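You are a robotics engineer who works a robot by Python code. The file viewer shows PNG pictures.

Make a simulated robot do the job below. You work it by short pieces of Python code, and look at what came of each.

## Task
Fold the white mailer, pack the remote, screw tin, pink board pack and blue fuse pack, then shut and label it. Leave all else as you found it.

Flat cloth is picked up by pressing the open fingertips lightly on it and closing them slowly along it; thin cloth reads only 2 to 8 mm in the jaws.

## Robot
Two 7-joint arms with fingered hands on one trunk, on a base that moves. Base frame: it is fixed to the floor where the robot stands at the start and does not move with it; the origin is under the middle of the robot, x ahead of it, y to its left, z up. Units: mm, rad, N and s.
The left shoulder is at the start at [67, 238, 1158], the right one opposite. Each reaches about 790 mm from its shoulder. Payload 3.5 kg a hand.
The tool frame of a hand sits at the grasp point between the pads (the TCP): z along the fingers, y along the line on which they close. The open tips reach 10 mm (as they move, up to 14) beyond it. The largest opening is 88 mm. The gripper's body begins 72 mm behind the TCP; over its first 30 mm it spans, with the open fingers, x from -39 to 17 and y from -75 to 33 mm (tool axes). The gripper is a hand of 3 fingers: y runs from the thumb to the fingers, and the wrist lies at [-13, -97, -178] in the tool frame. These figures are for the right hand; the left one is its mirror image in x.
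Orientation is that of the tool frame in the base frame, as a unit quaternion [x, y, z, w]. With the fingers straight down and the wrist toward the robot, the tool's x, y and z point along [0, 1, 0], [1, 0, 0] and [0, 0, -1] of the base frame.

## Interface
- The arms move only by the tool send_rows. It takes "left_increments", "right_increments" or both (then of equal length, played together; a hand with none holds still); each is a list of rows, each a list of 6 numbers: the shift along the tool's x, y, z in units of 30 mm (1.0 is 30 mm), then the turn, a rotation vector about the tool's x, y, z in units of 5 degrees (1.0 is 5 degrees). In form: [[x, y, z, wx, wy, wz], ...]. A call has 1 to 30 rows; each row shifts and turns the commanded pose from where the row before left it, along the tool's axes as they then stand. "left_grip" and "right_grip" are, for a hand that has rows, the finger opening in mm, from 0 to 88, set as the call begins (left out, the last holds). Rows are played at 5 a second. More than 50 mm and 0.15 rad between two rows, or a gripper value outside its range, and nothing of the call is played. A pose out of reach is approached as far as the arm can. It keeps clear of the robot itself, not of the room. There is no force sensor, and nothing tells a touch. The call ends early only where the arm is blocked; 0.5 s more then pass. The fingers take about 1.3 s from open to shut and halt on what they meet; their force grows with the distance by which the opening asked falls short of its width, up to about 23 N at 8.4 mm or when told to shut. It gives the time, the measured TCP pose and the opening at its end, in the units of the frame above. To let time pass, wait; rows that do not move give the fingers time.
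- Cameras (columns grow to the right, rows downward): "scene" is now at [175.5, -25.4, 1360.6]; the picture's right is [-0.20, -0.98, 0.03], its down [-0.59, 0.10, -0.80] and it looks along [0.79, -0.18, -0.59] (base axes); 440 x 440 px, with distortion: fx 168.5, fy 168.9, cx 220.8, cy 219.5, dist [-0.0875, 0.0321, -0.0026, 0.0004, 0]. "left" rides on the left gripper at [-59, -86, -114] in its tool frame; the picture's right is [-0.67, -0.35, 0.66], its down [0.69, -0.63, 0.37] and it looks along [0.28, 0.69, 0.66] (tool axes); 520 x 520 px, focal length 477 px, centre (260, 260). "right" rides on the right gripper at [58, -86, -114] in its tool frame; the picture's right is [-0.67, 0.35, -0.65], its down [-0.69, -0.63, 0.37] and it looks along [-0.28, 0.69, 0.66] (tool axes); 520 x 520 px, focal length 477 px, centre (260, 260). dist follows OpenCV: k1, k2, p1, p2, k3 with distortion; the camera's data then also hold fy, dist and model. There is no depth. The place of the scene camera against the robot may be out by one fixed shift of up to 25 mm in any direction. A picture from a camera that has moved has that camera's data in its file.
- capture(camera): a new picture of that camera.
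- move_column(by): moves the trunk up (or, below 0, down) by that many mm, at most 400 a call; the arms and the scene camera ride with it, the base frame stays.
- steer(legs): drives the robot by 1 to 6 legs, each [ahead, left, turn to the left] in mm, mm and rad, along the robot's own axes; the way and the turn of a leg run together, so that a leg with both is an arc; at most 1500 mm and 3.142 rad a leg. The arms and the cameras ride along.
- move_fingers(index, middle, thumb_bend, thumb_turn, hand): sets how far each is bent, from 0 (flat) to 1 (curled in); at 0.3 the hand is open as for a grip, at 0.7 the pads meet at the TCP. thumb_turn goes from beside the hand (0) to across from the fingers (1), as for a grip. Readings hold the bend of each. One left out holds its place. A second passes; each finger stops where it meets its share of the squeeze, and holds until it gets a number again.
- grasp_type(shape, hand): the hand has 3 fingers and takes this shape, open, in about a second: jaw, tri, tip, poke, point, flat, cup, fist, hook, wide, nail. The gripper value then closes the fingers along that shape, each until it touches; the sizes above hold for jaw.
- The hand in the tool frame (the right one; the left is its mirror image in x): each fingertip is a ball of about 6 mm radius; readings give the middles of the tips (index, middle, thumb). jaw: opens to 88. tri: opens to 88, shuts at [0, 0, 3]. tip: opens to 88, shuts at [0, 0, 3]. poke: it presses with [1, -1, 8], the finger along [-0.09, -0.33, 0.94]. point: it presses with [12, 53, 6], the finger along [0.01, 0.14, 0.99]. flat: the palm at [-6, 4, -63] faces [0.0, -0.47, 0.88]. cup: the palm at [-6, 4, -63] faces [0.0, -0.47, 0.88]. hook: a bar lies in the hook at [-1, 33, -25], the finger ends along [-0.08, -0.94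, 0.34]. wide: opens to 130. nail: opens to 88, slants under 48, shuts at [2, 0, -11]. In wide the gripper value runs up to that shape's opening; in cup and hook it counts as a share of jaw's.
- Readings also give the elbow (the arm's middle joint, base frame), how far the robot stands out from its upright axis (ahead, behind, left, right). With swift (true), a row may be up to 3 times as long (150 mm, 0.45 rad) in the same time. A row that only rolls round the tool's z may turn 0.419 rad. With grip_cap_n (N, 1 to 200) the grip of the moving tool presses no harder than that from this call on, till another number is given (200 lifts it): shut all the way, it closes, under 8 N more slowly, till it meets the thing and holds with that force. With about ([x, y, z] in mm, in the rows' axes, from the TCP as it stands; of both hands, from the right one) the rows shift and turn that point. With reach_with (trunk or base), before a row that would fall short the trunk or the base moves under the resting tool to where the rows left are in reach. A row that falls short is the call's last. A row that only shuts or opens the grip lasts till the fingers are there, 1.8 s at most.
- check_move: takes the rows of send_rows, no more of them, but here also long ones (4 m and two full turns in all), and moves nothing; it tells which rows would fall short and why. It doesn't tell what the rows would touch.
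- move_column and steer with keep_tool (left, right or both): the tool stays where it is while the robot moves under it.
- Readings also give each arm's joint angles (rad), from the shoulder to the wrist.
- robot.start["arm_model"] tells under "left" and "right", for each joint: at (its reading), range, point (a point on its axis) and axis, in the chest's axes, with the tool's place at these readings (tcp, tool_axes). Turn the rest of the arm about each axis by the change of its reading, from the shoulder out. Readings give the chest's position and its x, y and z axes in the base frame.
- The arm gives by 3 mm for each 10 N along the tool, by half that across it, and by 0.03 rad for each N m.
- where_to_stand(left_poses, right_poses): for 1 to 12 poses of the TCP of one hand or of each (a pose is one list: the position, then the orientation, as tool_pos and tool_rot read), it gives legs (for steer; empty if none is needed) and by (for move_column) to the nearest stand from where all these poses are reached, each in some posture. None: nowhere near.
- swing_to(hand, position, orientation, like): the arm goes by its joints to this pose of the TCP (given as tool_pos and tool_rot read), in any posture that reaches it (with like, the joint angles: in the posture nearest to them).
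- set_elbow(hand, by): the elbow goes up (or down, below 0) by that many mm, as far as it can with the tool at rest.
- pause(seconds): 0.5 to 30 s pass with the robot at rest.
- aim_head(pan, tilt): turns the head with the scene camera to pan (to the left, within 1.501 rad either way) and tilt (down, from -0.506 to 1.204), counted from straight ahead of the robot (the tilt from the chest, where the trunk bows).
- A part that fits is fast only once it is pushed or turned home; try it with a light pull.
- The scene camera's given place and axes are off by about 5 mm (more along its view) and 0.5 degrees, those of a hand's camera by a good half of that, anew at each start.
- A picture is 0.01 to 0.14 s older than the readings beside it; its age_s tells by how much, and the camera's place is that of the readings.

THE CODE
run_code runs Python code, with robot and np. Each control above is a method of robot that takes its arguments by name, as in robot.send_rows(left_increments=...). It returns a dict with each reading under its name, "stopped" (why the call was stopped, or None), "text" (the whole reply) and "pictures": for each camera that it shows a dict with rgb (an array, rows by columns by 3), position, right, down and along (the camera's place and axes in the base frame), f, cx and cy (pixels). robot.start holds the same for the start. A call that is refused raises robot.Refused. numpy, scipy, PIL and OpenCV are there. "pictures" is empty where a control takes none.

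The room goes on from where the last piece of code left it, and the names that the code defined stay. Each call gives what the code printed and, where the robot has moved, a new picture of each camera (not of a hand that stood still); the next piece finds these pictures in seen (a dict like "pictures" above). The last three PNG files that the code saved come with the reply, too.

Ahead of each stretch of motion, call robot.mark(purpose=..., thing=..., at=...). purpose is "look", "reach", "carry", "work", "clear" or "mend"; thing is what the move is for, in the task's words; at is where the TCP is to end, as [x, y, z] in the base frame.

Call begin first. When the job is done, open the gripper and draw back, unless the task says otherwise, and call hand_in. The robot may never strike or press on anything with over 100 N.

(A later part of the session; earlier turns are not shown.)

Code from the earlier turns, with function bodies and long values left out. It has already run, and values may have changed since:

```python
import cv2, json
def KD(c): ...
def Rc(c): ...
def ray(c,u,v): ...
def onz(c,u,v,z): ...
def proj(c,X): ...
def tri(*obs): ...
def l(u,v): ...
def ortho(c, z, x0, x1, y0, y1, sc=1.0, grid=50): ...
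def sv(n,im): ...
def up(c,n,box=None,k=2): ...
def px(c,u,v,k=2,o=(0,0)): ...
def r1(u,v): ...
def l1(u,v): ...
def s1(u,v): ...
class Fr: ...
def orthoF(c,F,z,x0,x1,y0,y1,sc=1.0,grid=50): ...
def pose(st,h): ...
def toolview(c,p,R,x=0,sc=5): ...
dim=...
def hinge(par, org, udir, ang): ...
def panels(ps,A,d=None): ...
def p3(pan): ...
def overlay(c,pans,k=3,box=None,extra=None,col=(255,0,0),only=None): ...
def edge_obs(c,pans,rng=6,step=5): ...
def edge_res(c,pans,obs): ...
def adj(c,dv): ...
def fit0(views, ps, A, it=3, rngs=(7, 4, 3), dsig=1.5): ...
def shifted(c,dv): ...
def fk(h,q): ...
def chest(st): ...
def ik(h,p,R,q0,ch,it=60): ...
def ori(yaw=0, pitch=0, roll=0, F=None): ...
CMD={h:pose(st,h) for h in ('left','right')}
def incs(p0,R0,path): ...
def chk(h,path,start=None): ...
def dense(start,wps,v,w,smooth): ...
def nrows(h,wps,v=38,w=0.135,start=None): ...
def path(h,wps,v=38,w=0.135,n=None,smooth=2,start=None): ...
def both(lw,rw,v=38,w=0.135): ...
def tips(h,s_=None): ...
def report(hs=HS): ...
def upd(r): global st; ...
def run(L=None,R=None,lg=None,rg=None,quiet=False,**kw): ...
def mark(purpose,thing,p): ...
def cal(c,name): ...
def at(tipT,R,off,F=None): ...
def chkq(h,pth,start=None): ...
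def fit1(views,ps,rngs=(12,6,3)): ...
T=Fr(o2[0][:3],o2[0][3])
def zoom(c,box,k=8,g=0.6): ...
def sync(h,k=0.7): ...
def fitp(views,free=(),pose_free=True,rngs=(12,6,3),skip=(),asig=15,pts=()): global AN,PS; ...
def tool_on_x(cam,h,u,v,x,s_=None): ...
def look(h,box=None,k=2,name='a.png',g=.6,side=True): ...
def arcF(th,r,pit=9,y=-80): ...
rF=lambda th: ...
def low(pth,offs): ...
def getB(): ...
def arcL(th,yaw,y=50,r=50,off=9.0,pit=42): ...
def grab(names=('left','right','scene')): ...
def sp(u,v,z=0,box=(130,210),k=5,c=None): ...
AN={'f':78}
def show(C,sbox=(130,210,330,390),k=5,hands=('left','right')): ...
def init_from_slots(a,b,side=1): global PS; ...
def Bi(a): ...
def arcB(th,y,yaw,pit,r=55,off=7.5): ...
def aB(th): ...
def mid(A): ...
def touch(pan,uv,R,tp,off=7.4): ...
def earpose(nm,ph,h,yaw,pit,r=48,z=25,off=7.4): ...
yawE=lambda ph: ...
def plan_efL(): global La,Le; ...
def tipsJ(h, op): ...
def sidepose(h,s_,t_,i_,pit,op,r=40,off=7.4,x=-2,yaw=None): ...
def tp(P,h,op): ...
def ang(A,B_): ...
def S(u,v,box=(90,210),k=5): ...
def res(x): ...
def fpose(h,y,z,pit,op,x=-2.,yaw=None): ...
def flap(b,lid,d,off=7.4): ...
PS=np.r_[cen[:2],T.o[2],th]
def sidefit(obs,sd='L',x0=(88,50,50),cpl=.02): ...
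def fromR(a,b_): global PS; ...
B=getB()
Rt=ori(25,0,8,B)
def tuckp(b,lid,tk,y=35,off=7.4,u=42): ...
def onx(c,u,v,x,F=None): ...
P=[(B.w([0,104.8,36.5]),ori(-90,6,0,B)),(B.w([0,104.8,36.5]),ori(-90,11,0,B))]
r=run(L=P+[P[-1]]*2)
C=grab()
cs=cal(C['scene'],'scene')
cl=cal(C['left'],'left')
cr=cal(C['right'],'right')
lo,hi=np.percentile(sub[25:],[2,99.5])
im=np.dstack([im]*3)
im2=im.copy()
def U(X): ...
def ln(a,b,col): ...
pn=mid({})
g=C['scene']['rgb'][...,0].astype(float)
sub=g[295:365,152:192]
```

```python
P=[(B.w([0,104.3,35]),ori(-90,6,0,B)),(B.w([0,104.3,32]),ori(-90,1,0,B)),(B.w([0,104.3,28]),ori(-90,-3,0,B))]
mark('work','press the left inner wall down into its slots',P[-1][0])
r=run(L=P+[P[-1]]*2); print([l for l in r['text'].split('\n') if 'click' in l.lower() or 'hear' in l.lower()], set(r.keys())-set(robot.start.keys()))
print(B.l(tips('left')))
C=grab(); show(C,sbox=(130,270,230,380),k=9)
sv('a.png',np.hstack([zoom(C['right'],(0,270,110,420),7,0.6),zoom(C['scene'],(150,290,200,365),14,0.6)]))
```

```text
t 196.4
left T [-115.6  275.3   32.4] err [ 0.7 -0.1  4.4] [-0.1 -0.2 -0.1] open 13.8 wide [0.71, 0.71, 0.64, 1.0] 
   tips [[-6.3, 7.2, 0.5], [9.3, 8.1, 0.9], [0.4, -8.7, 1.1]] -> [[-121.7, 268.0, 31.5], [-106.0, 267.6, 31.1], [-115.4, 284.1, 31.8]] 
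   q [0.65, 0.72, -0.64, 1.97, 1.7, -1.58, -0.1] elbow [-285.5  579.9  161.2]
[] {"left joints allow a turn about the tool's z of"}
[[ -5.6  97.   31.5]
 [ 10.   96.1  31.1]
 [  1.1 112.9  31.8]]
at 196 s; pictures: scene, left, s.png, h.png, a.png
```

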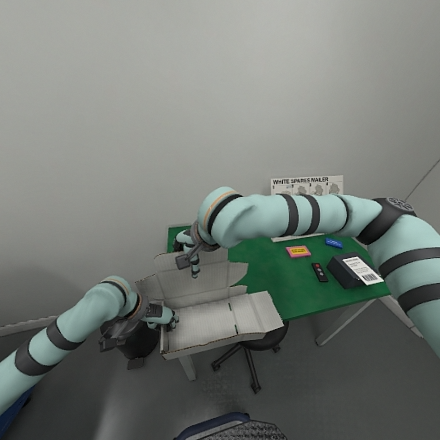

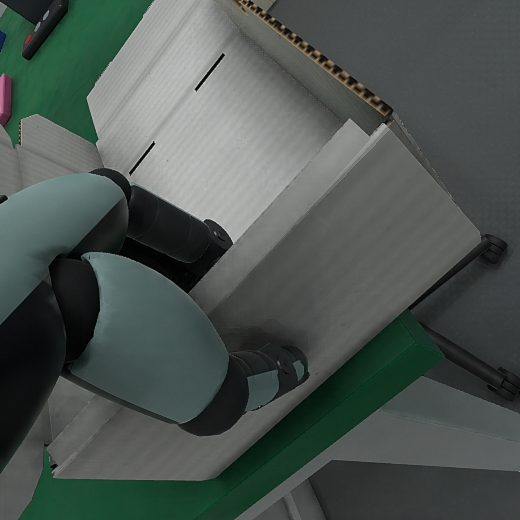

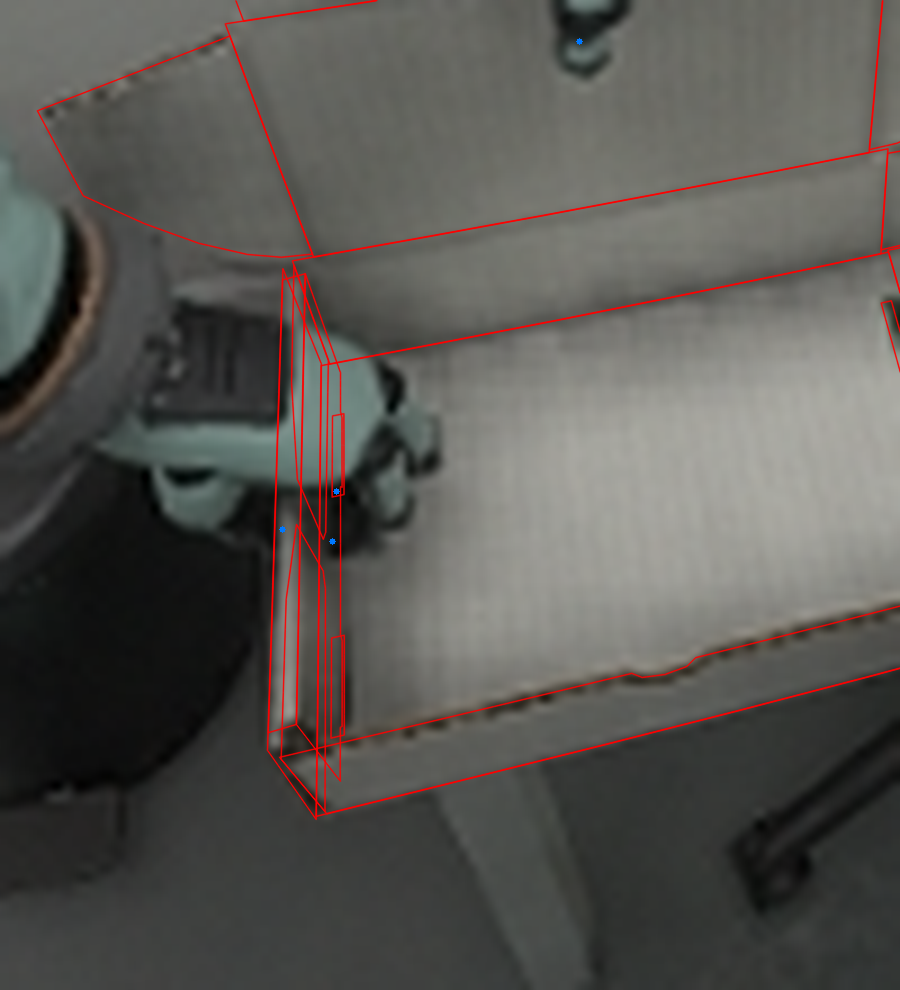

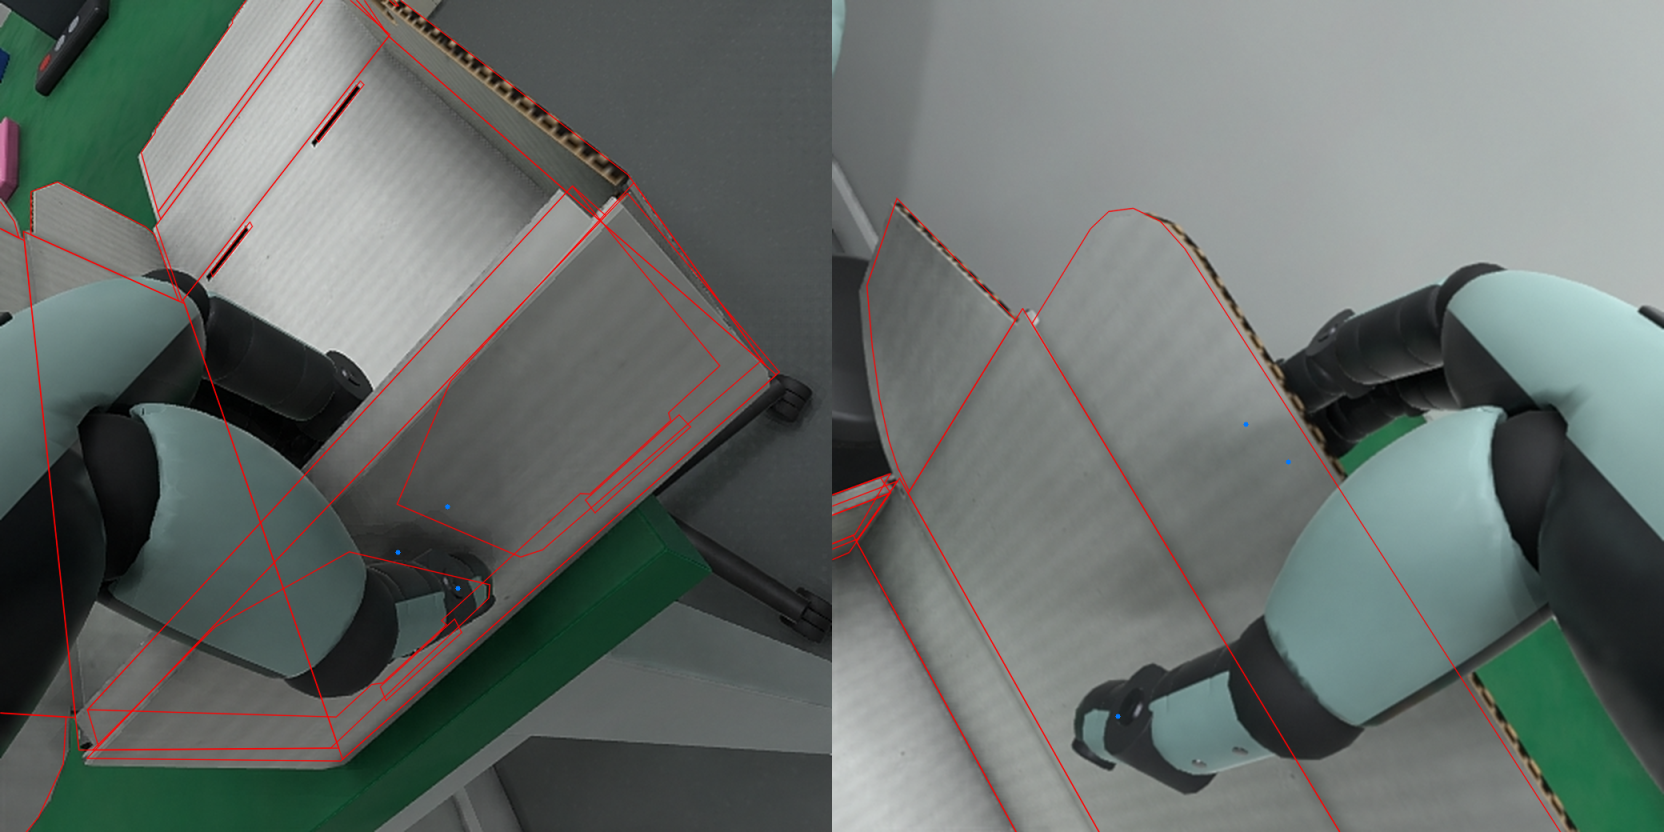

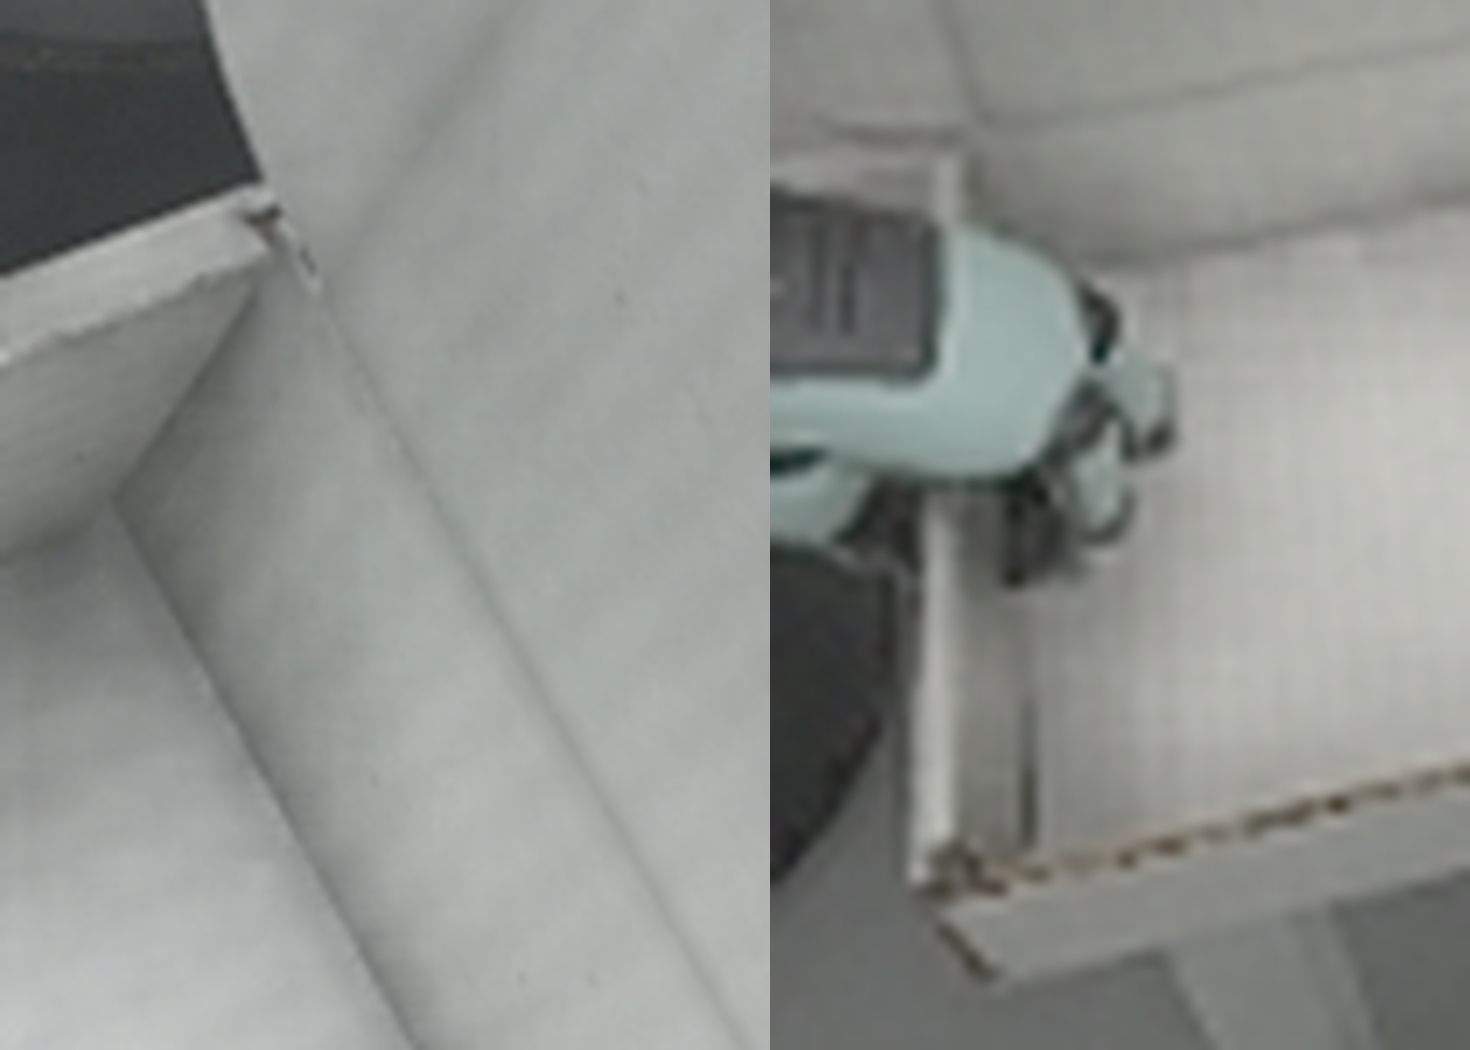

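```python
cs=cal(C['scene'],'scene'); cl=cal(C['left'],'left'); cr=cal(C['right'],'right')
g=C['right']['rgb'][...,0].astype(float); sub=g[270:400,0:110]; sub=cv2.GaussianBlur(sub,(0,0),.6); lo,hi=np.percentile(sub[25:],[2,99.5])
im=cv2.resize(np.clip((sub-lo)/(hi-lo),0,1)*255,None,fx=8,fy=8,interpolation=cv2.INTER_CUBIC).clip(0,255).astype(np.uint8); im=np.dstack([im]*3)
im2=im.copy()
pn=mid({})
for nm in ('b','lid'):
    X=p3(pn[nm])+1.25*pn[nm][0][3]
    for k in range(4): ln(X[k],X[(k+1)%4],(255,255,0))
for (t_,ph),col in zip([(60,270),(75,270),(90,270)],[(255,0,0),(0,255,0),(0,120,255)]):
    q=mid({'sL':90,'tL':t_,'iL':ph-90-t_})['iL']; X=p3(q)-1.25*q[0][3]
    for k in (0,1,2,3,11): ln(X[k],X[(k+1)%12],col)
sv('a.png',np.hstack([im,im2]))
sv('b.png',np.hstack([zoom(C['left'],(310,70,430,190),8,0.8),zoom(C['left'],(20,390,140,510),8,0.8)]))
print(r['text'])
```

```text
time: 196.4
left_tool_pos: [755.7, 578.6, 834.2]
left_tool_rot: [0.991, -0.132, 0.005, -0.025]
left_opening: 13.8
left_shape: wide
left_bend: [0.71, 0.71, 0.64, 1.0]
left_fingertips: [[-6.3, 7.2, 0.5], [9.3, 8.1, 0.9], [0.4, -8.7, 1.1]]
left_joint angles: [0.649, 0.719, -0.641, 1.97, 1.7, -1.585, -0.101]
left_elbow: [681.6, 919.4, 963.0]
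right_tool_pos: [778.4, 480.2, 1046.5]
right_tool_rot: [0.639, 0.766, 0.046, -0.053]
right_opening: 59.9
right_shape: wide
right_bend: [0.42, 0.43, 0.43, 0.99]
right_fingertips: [[4.5, 35.8, 4.1], [-9.4, 36.3, 3.2], [0.5, -37.3, 2.0]]
right_joint angles: [1.618, 0.829, -1.133, 2.061, 1.595, -1.503, 1.651]
right_elbow: [579.4, 162.5, 1192.6]
left joints allow a turn about the tool's z of: [1.571, -2.269]
trunk travel left (down, up): [-232.0, 222.0]
robot x, y, heading: [345.6, 601.1, -0.297]
stands out: [511.0, 254.0, 478.0, 410.0]
chest position: [357.0, 595.7, 1155.5]
chest axes: [[0.9481, -0.2886, -0.1335], [0.2912, 0.9567, -0.0001], [0.1278, -0.0388, 0.991]]
head pan, tilt: [-0.206, 0.503]
at 196 s; pictures: a.png, b.png
```

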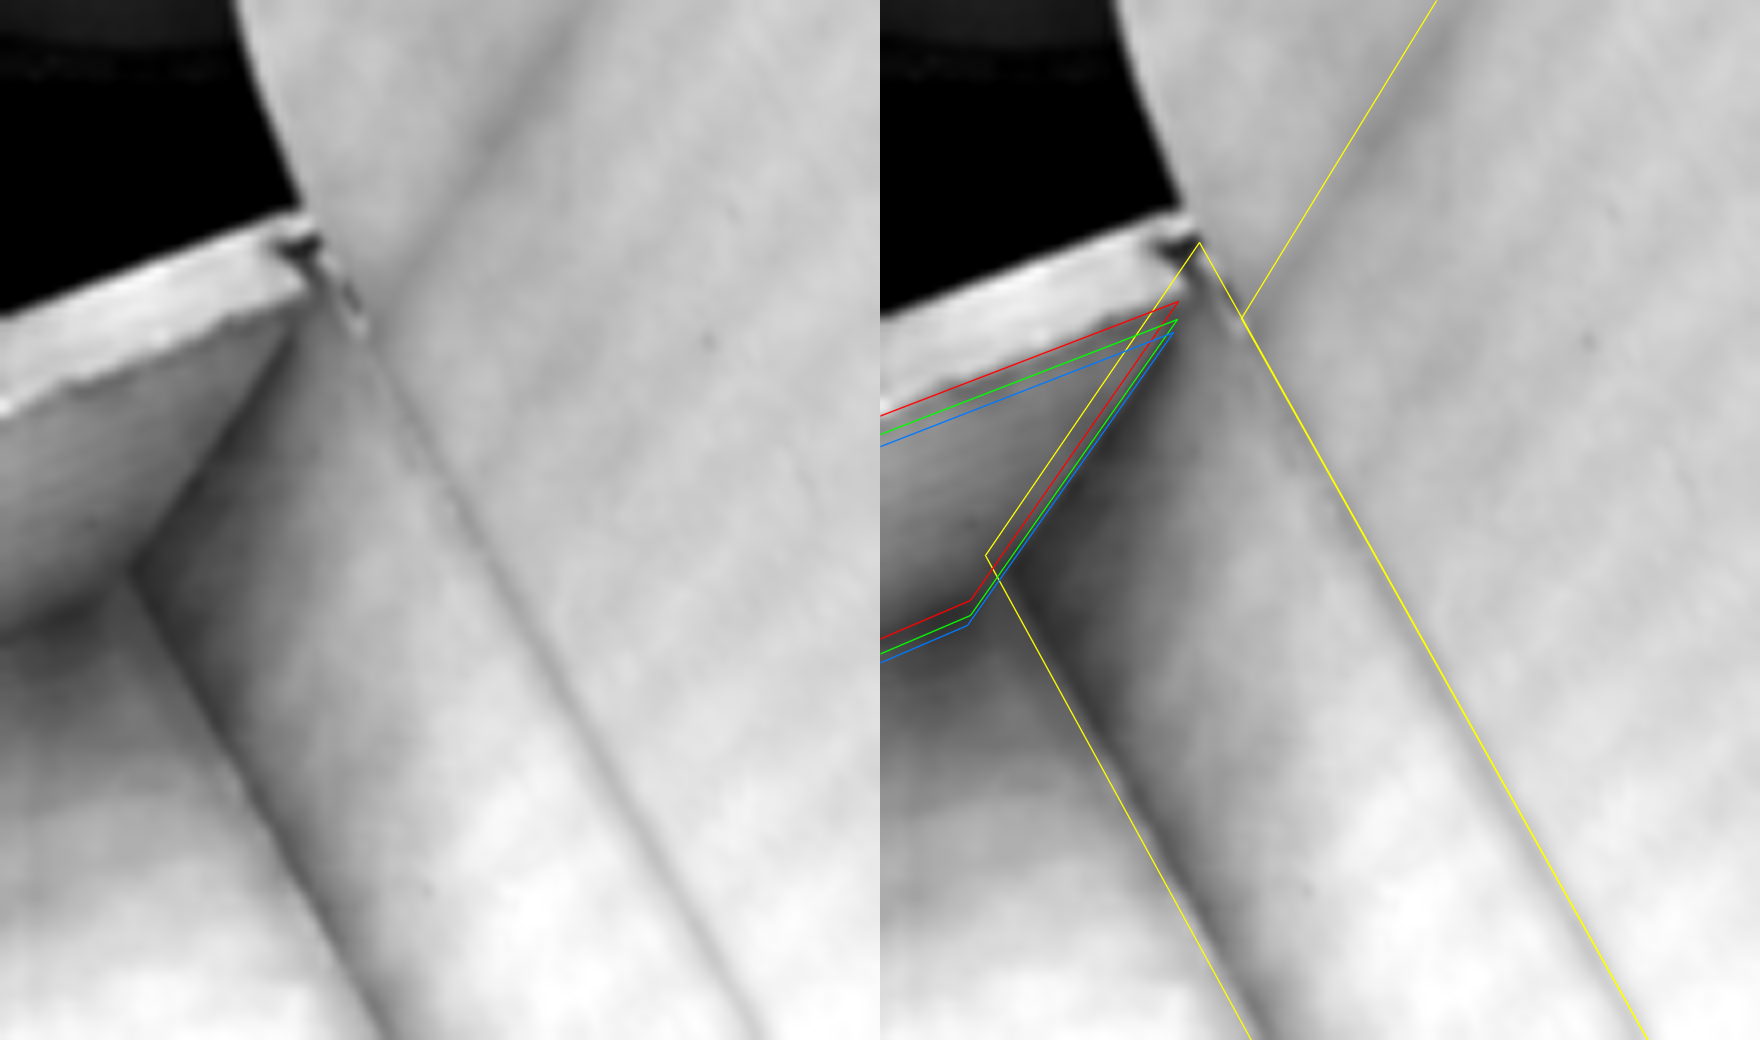

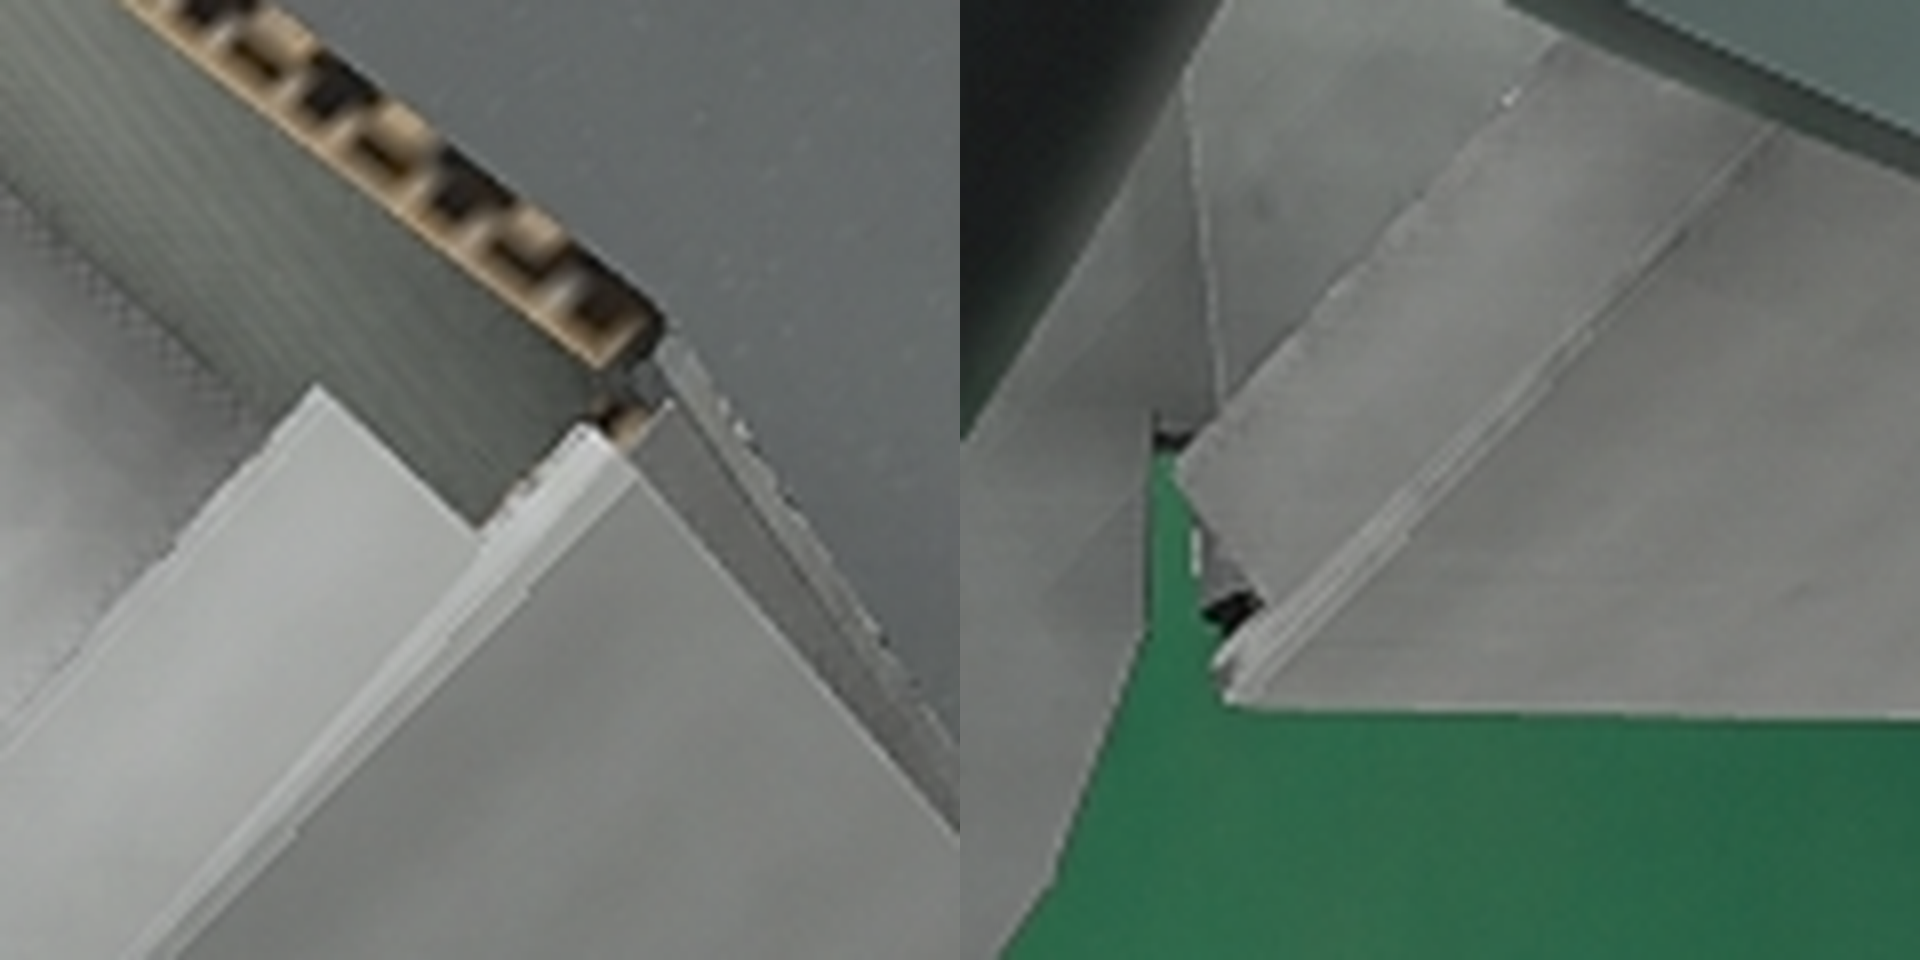

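```python
P=[(B.w([0,104.3,25]),ori(-90,-6,0,B)),(B.w([0,104.3,22]),ori(-90,-9,0,B))]
print(chk('left',P)[:200])
mark('work','press the left inner wall down into its slots',P[-1][0])
r=run(L=P+[P[-1]]*2); print([l for l in r['text'].split('\n') if 'click' in l.lower() or 'hear' in l.lower()], set(r.keys())-set(robot.start.keys()))
print(B.l(tips('left')))
C=grab()
sv('a.png',np.hstack([zoom(C['right'],(0,270,110,420),7,0.6),zoom(C['scene'],(150,290,200,365),14,0.6)]))
sv('b.png',np.hstack([zoom(C['left'],(300,60,420,180),8,0.8),zoom(C['left'],(10,380,130,500),8,0.8)]))
```

```text
every row is in reach
left fingertips at the last pose, as now bent (base frame): [[747.0, 573.0, 821.0], [761.0, 568.0, 822.0], [757.0, 587.0, 824.0]]
t 197.3
left T [-115.3  274.6   29.5] err [ 1.  -0.9  7.5] [-0.  -0.3  0.3] open 12.9 wide [0.71, 0.7, 0.64, 1.0] 
   tips [[-5.8, 6.9, 0.6], [9.0, 7.7, 1.2], [0.4, -8.7, 1.1]] -> [[-120.9, 267.6, 27.8], [-106.1, 267.5, 27.2], [-115.3, 283.3, 29.8]] 
   q [0.71, 0.71, -0.71, 1.97, 1.67, -1.65, 0.0] elbow [-270.4  576.2  167.5]
[] {"left joints allow a turn about the tool's z of"}
[[ -4.8  96.6  27.8]
 [ 10.   96.   27.2]
 [  1.3 112.1  29.8]]
at 197 s; pictures: scene, left, a.png, b.png
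```

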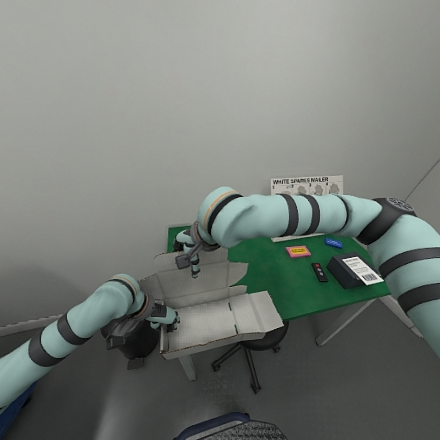

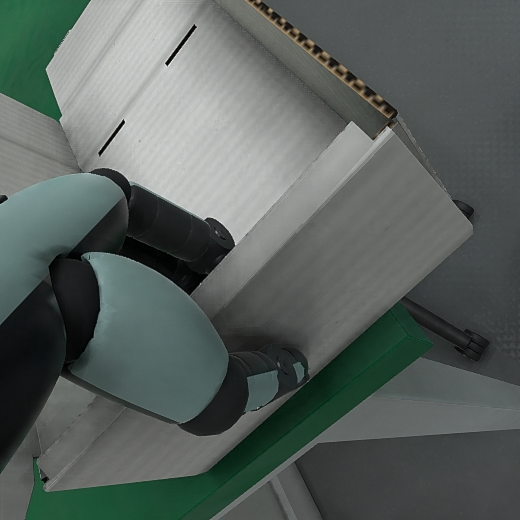

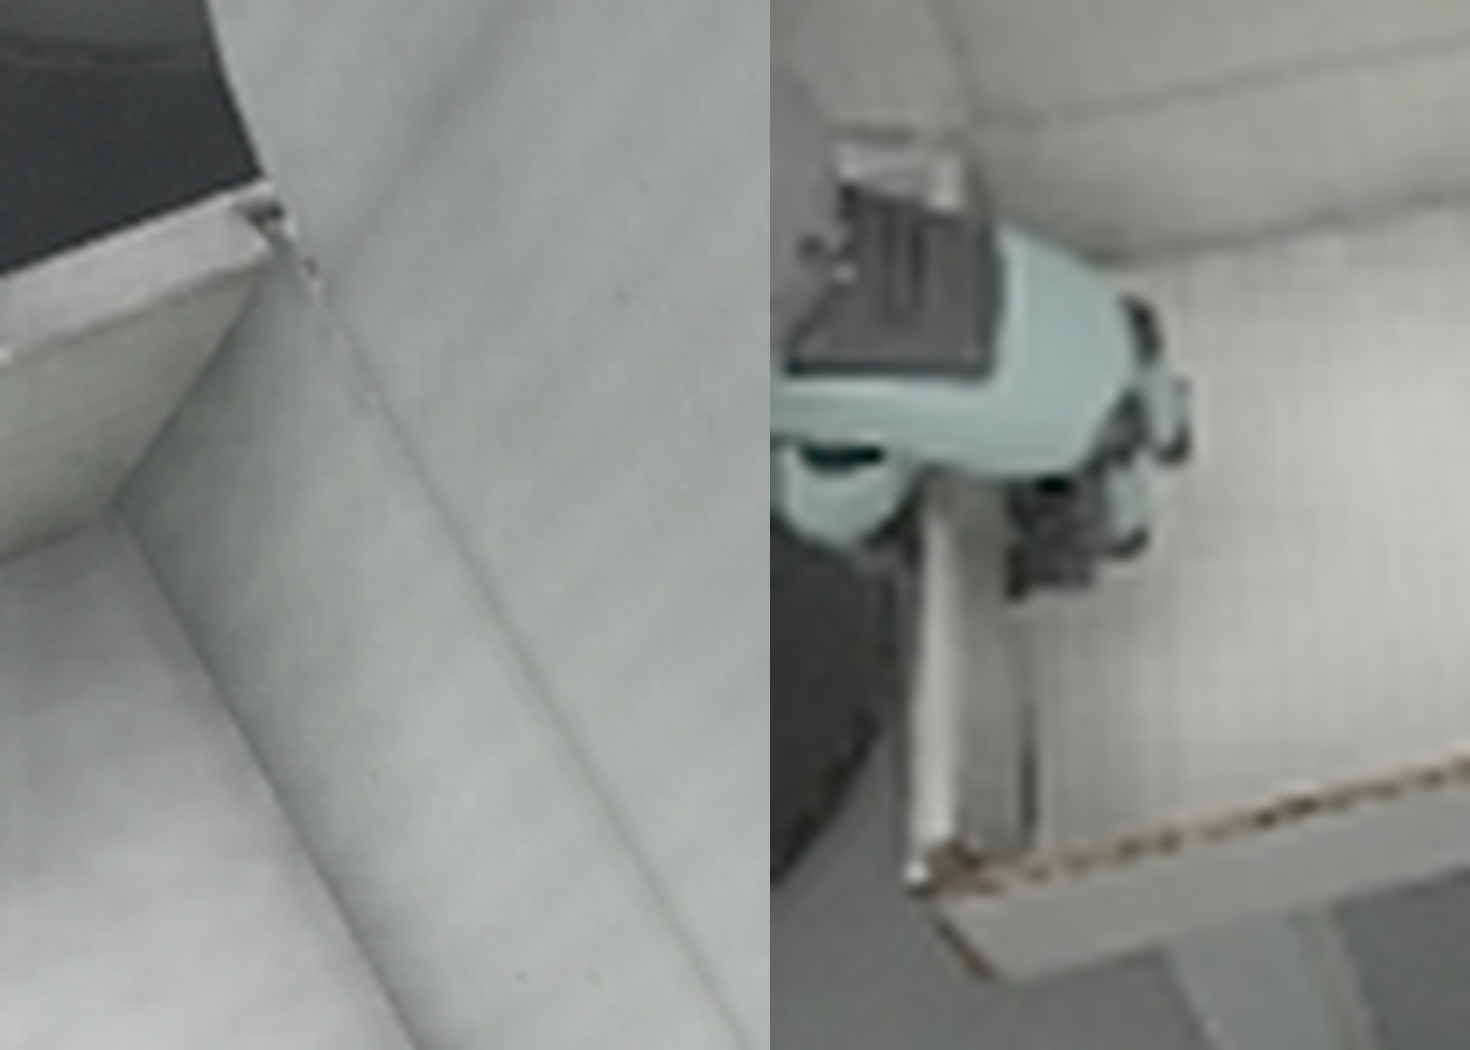

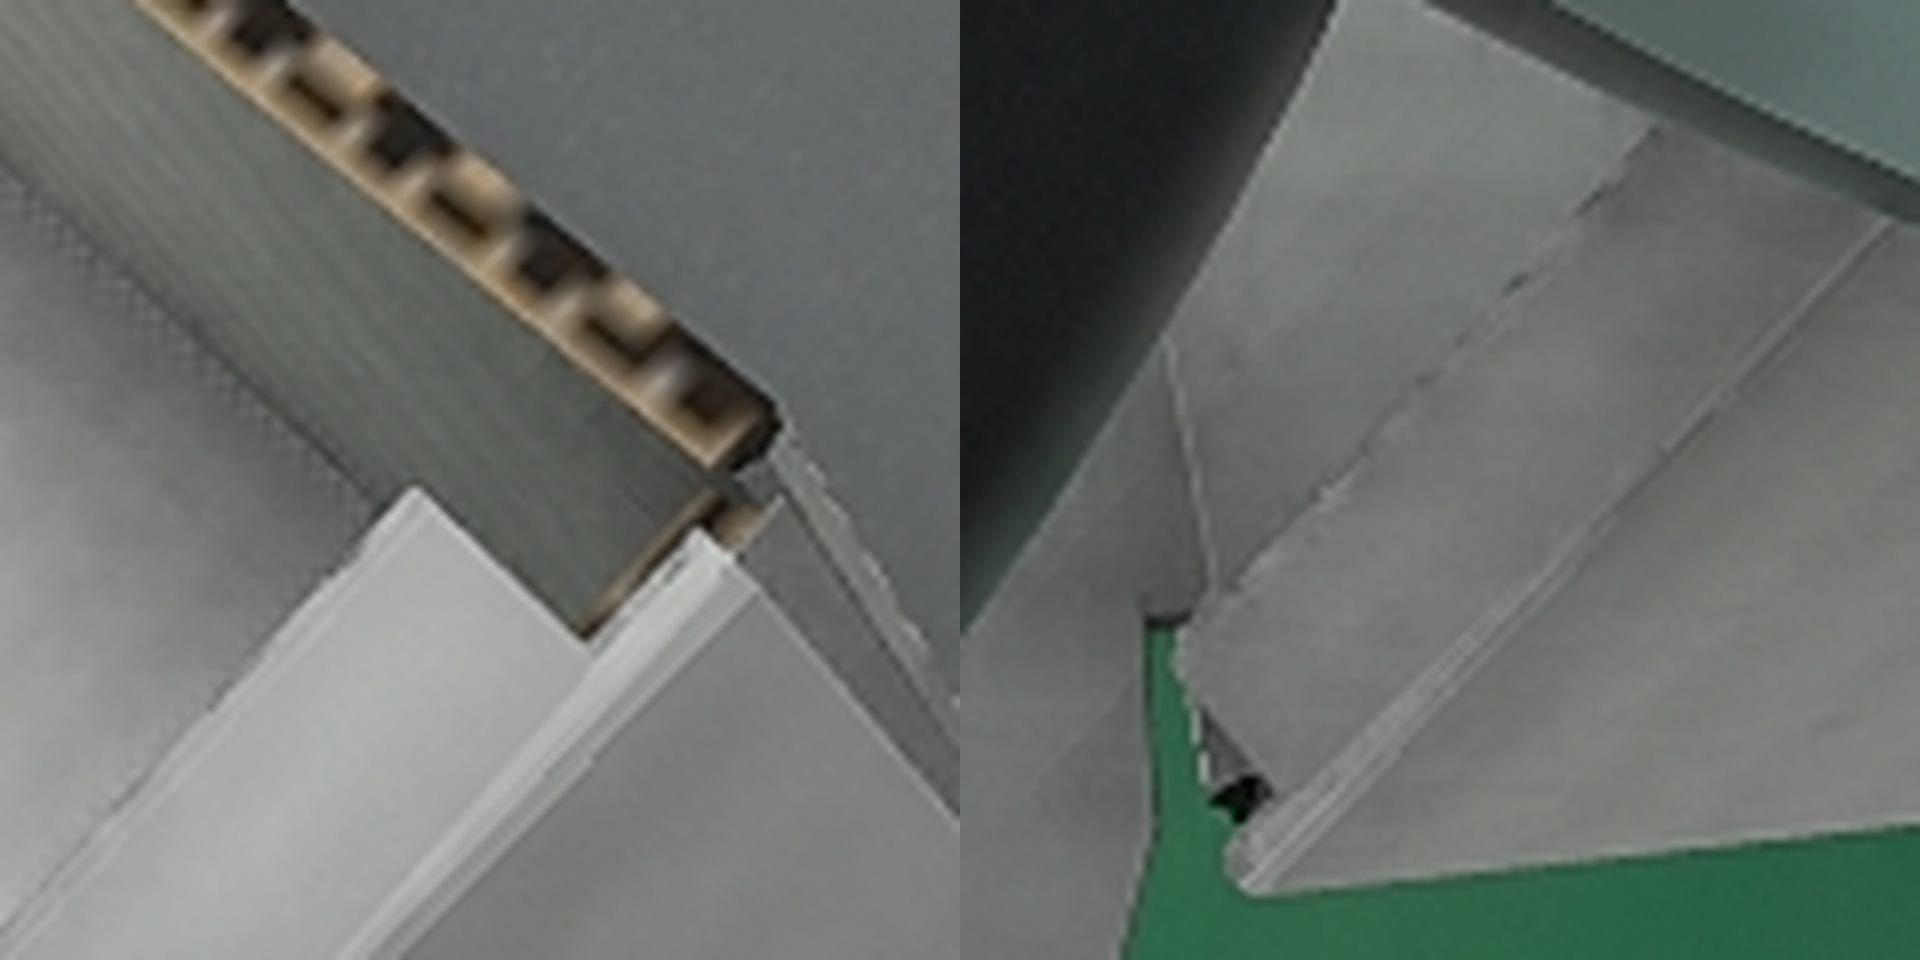

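```python
dim['SH'],dim['ST'],dim['IH']=69.7,6.1,66.7
AN.update(sL=90,tL=63,iL=118)
f30,t30=tipsJ('right',30); it=f30[0]
Rp=ori(78,25,-10,B)
print(B.l(CMD['right'][0]))
above=at([-50,96,100],Rp,it,B)
w=[(B.w([50,15,282]),Rt),(B.w([8,10,280]),ori(40,5,4,B)),(B.w([-40,40,180]),ori(70,20,-6,B)),above]
p1=path('right',w,smooth=1.5)
for q in p1: print(B.l(q[0]),tp(q,'right',45),B.l(q[0]+q[1]@[58,-86,-114]))
p2=[at([-47,102.5,z],Rp,it,B) for z in (84,76,70)]
print(chk('right',p1+p2))
print(B.l(CMD['left'][0]+CMD['left'][1]@[-59,-86,-114]))
```

```text
[ 49.6  15.7 244.9]
[ 49.   15.2 265.5] (array([ 75.5,  26. , 261.5]), array([ 22.9,   3.3, 262.9])) [-46.8  16.1 386.3]
[ 38.1  13.6 281.1] (array([ 63.9,  26.1, 277.8]), array([ 13. ,  -0.1, 277.7])) [-61.1   8.2 399. ]
[ 18.8  11.4 280.2] (array([ 43.1,  26.9, 278.1]), array([ -4.3,  -5.1, 275.6])) [-85.   -5.5 392.8]
[  3.2  13.4 268.9] (array([ 25.6,  31.6, 268.4]), array([-17.4,  -5.6, 262.8])) [-104.3  -16.8  375. ]
[ -8.   20.  246.7] (array([ 12.2,  40.6, 248.1]), array([-26. ,  -1. , 238.9])) [-118.2  -24.9  344.6]
[-19.   26.9 223.8] (array([ -1.3,  49.4, 227.1]), array([-34. ,   4.3, 214.3])) [-129.7  -32.7  312.9]
[-30.   33.7 200.9] (array([-15.1,  58. , 205.9]), array([-41.7,  10. , 189.9])) [-139.   -40.2  280.9]
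[-39.3  42.3 175.4] (array([-27.2,  67.7, 181.9]), array([-48.1,  17.8, 163.2])) [-145.3  -43.9  246.9]
[-44.5  55.2 143.1] (array([-34.1,  81. , 150.7]), array([-51.5,  30.7, 129.9])) [-148.2  -38.6  208. ]
[-48.7  69.2 109.1] (array([-39.7,  95.2, 117.7]), array([-54.1,  44.7,  95. ])) [-150.2  -30.9  167.8]
[-50.4  74.8  95.5] (array([-42. , 100.9, 104.5]), array([-55.1,  50.4,  81. ])) [-150.8  -27.7  151.7]
every row is in reach
right fingertips at the last pose, as now bent (base frame): [[715.0, 602.0, 877.0], [727.0, 594.0, 880.0], [689.0, 540.0, 849.0]]
[-59.  171.4 148. ]
at 197 s; pictures: scene
```

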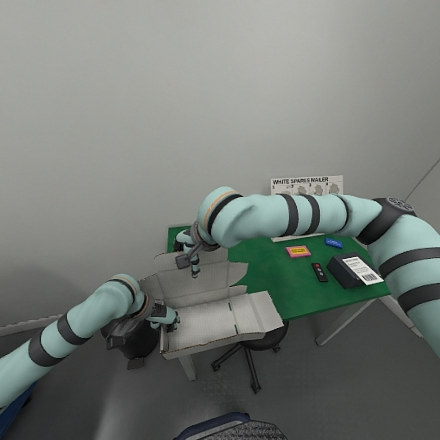

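```python
above=at([-52,97,98],Rp,it,B)
w=[(B.w([62,15,288]),Rt),(B.w([5,8,286]),ori(40,5,4,B)),(B.w([-62,32,190]),ori(70,20,-6,B)),above]
p1=path('right',w,smooth=1.5)
mark('reach','top of the left side wall',p1[-1][0])
run(R=p1,rg=30)
C=grab(); AN.update(lid=0,tuck=0,b=86); show(C,sbox=(110,230,290,390),k=6)
```

```text
t 200.9
right T [-167.3  244.    92.5] err [ 0.4 -1.3 -0.9] [-0.1  0.   0. ] open 30.6 wide [0.57, 0.57, 0.56, 1.0] 
   tips [[5.2, 19.8, 2.6], [-8.3, 20.8, 2.9], [0.0, -21.5, 1.1]] -> [[-168.5, 264.0, 97.7], [-155.3, 261.7, 100.0], [-170.5, 225.3, 82.5]] 
   q [0.93, 0.7, -1.19, 2.24, 0.67, -0.82, 0.64] elbow [-229.1 -197.6  193.7]
at 201 s; pictures: scene, right, s.png, h.png
```

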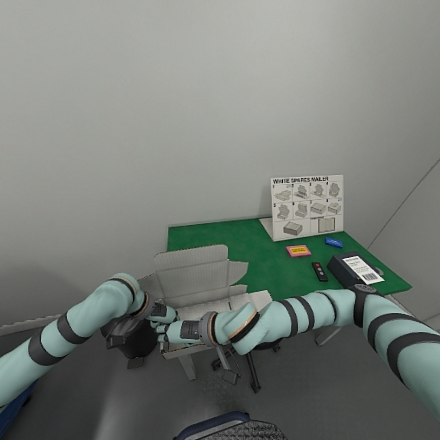

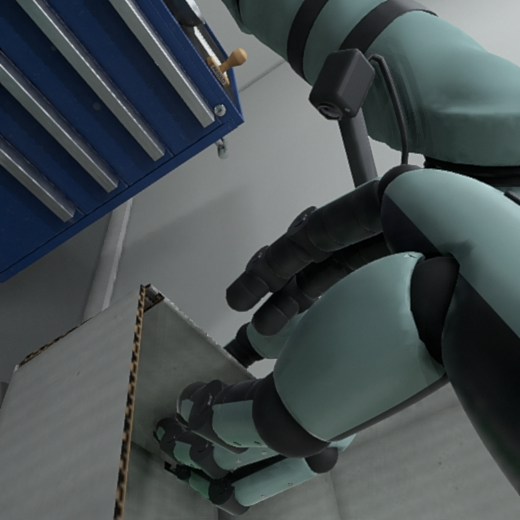

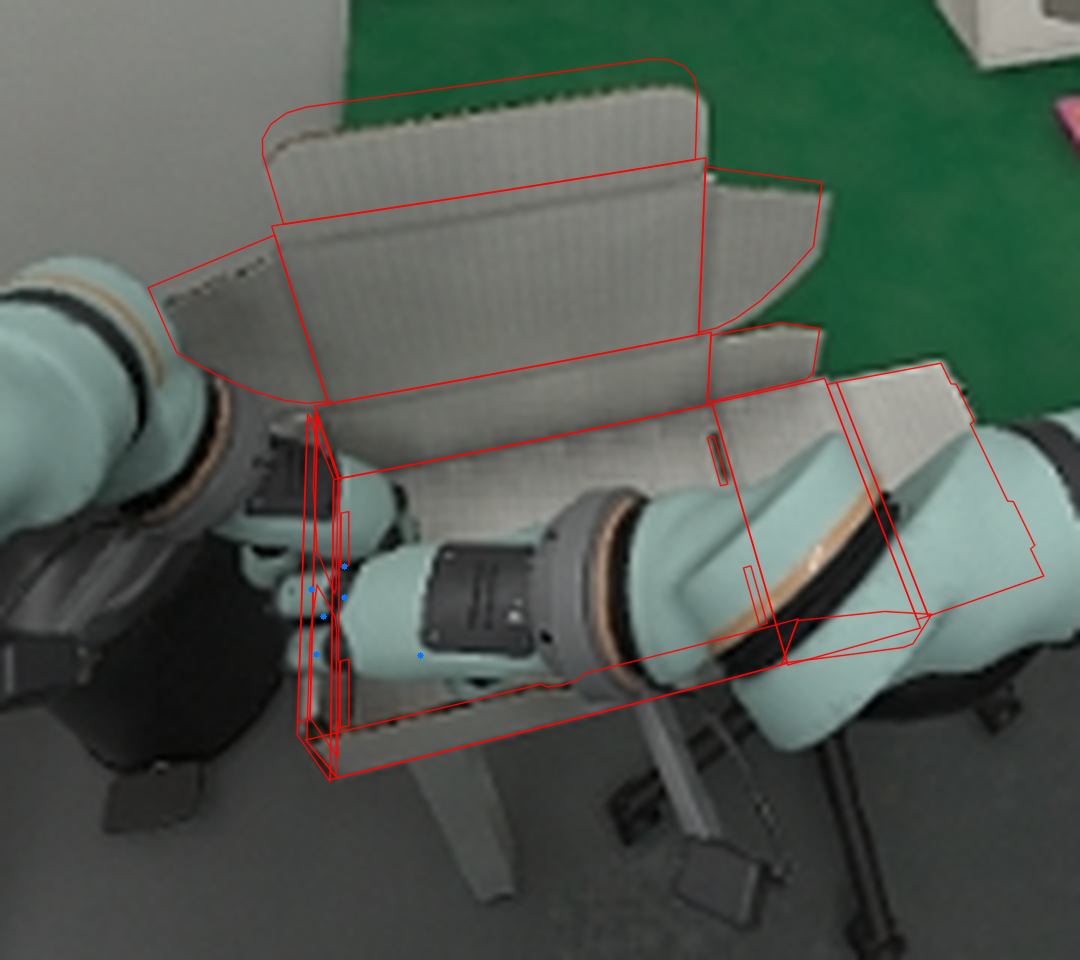

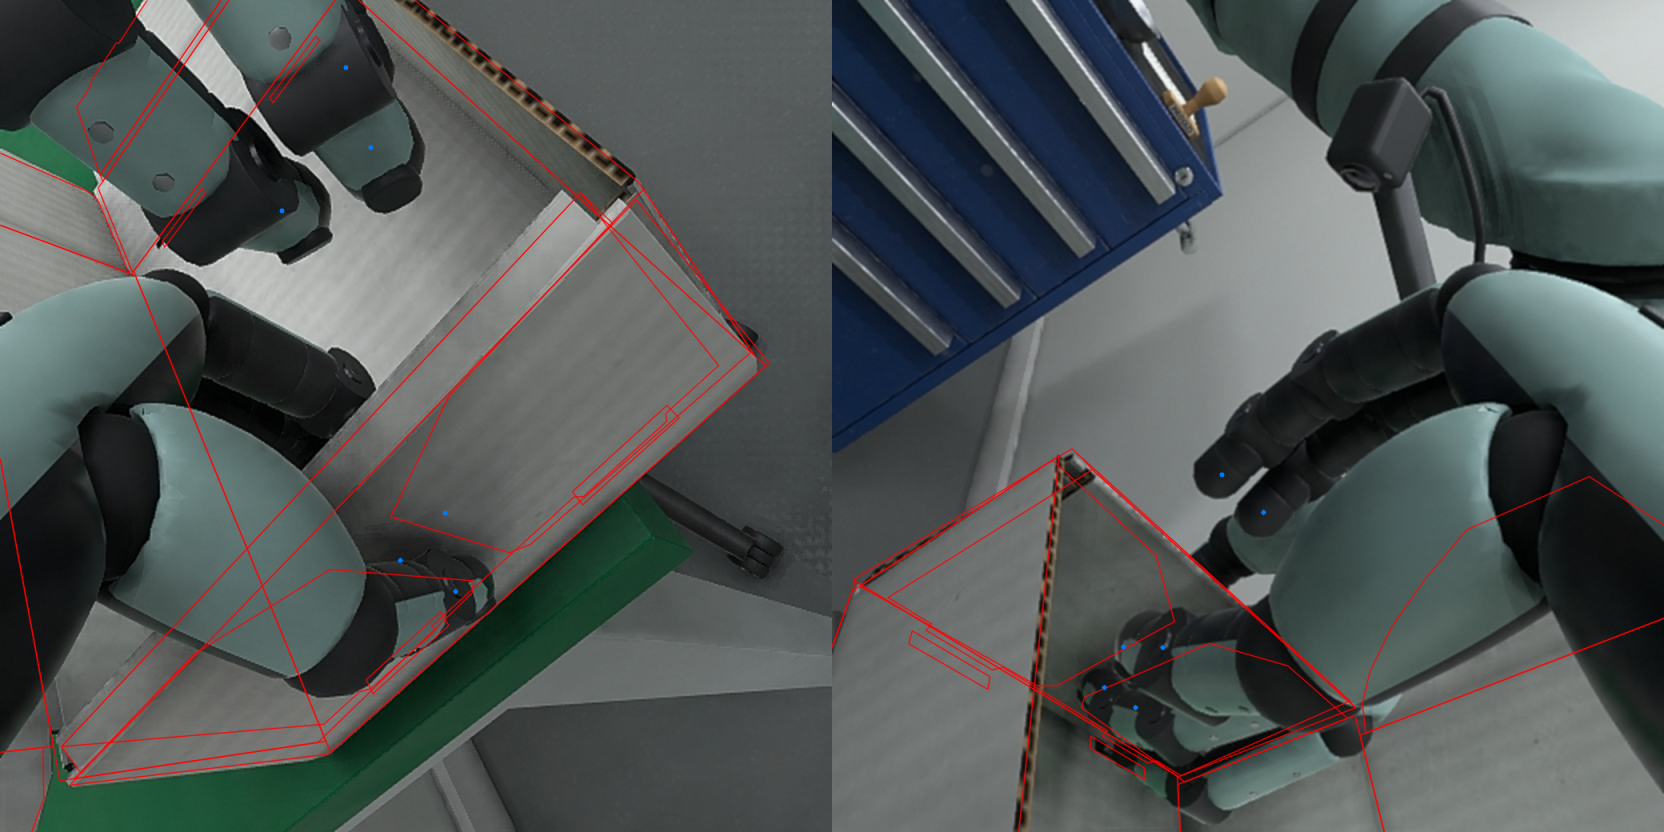

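```python
sv('a.png',np.hstack([zoom(C['right'],(120,420,230,510),9,0.45),zoom(C['right'],(120,265,190,335),13,0.6)[:810]]))
cr=cal(C['right'],'right')
for t_ in (50,63,90):
    pn=mid({'tL':t_,'iL':181-t_}); X=p3(pn['iL'])
    print(t_,((proj(cr,X[[3,4]])-[120,420]+.5)*9).round(0).tolist(),((proj(cr,X[[5]])-[120,420]+.5)*9).round(0).tolist())
print(((proj(cr,p3(panels(PS,AN)['slotL0']))-[120,420]+.5)*9).round(0).tolist())
```

```text
50 [[695.0, 500.0], [437.0, 346.0]] [[468.0, 319.0]]
63 [[679.0, 520.0], [421.0, 366.0]] [[452.0, 340.0]]
90 [[642.0, 548.0], [381.0, 396.0]] [[412.0, 370.0]]
[[373.0, 429.0], [680.0, 606.0], [679.0, 540.0], [376.0, 361.0]]
at 201 s; pictures: a.png
```

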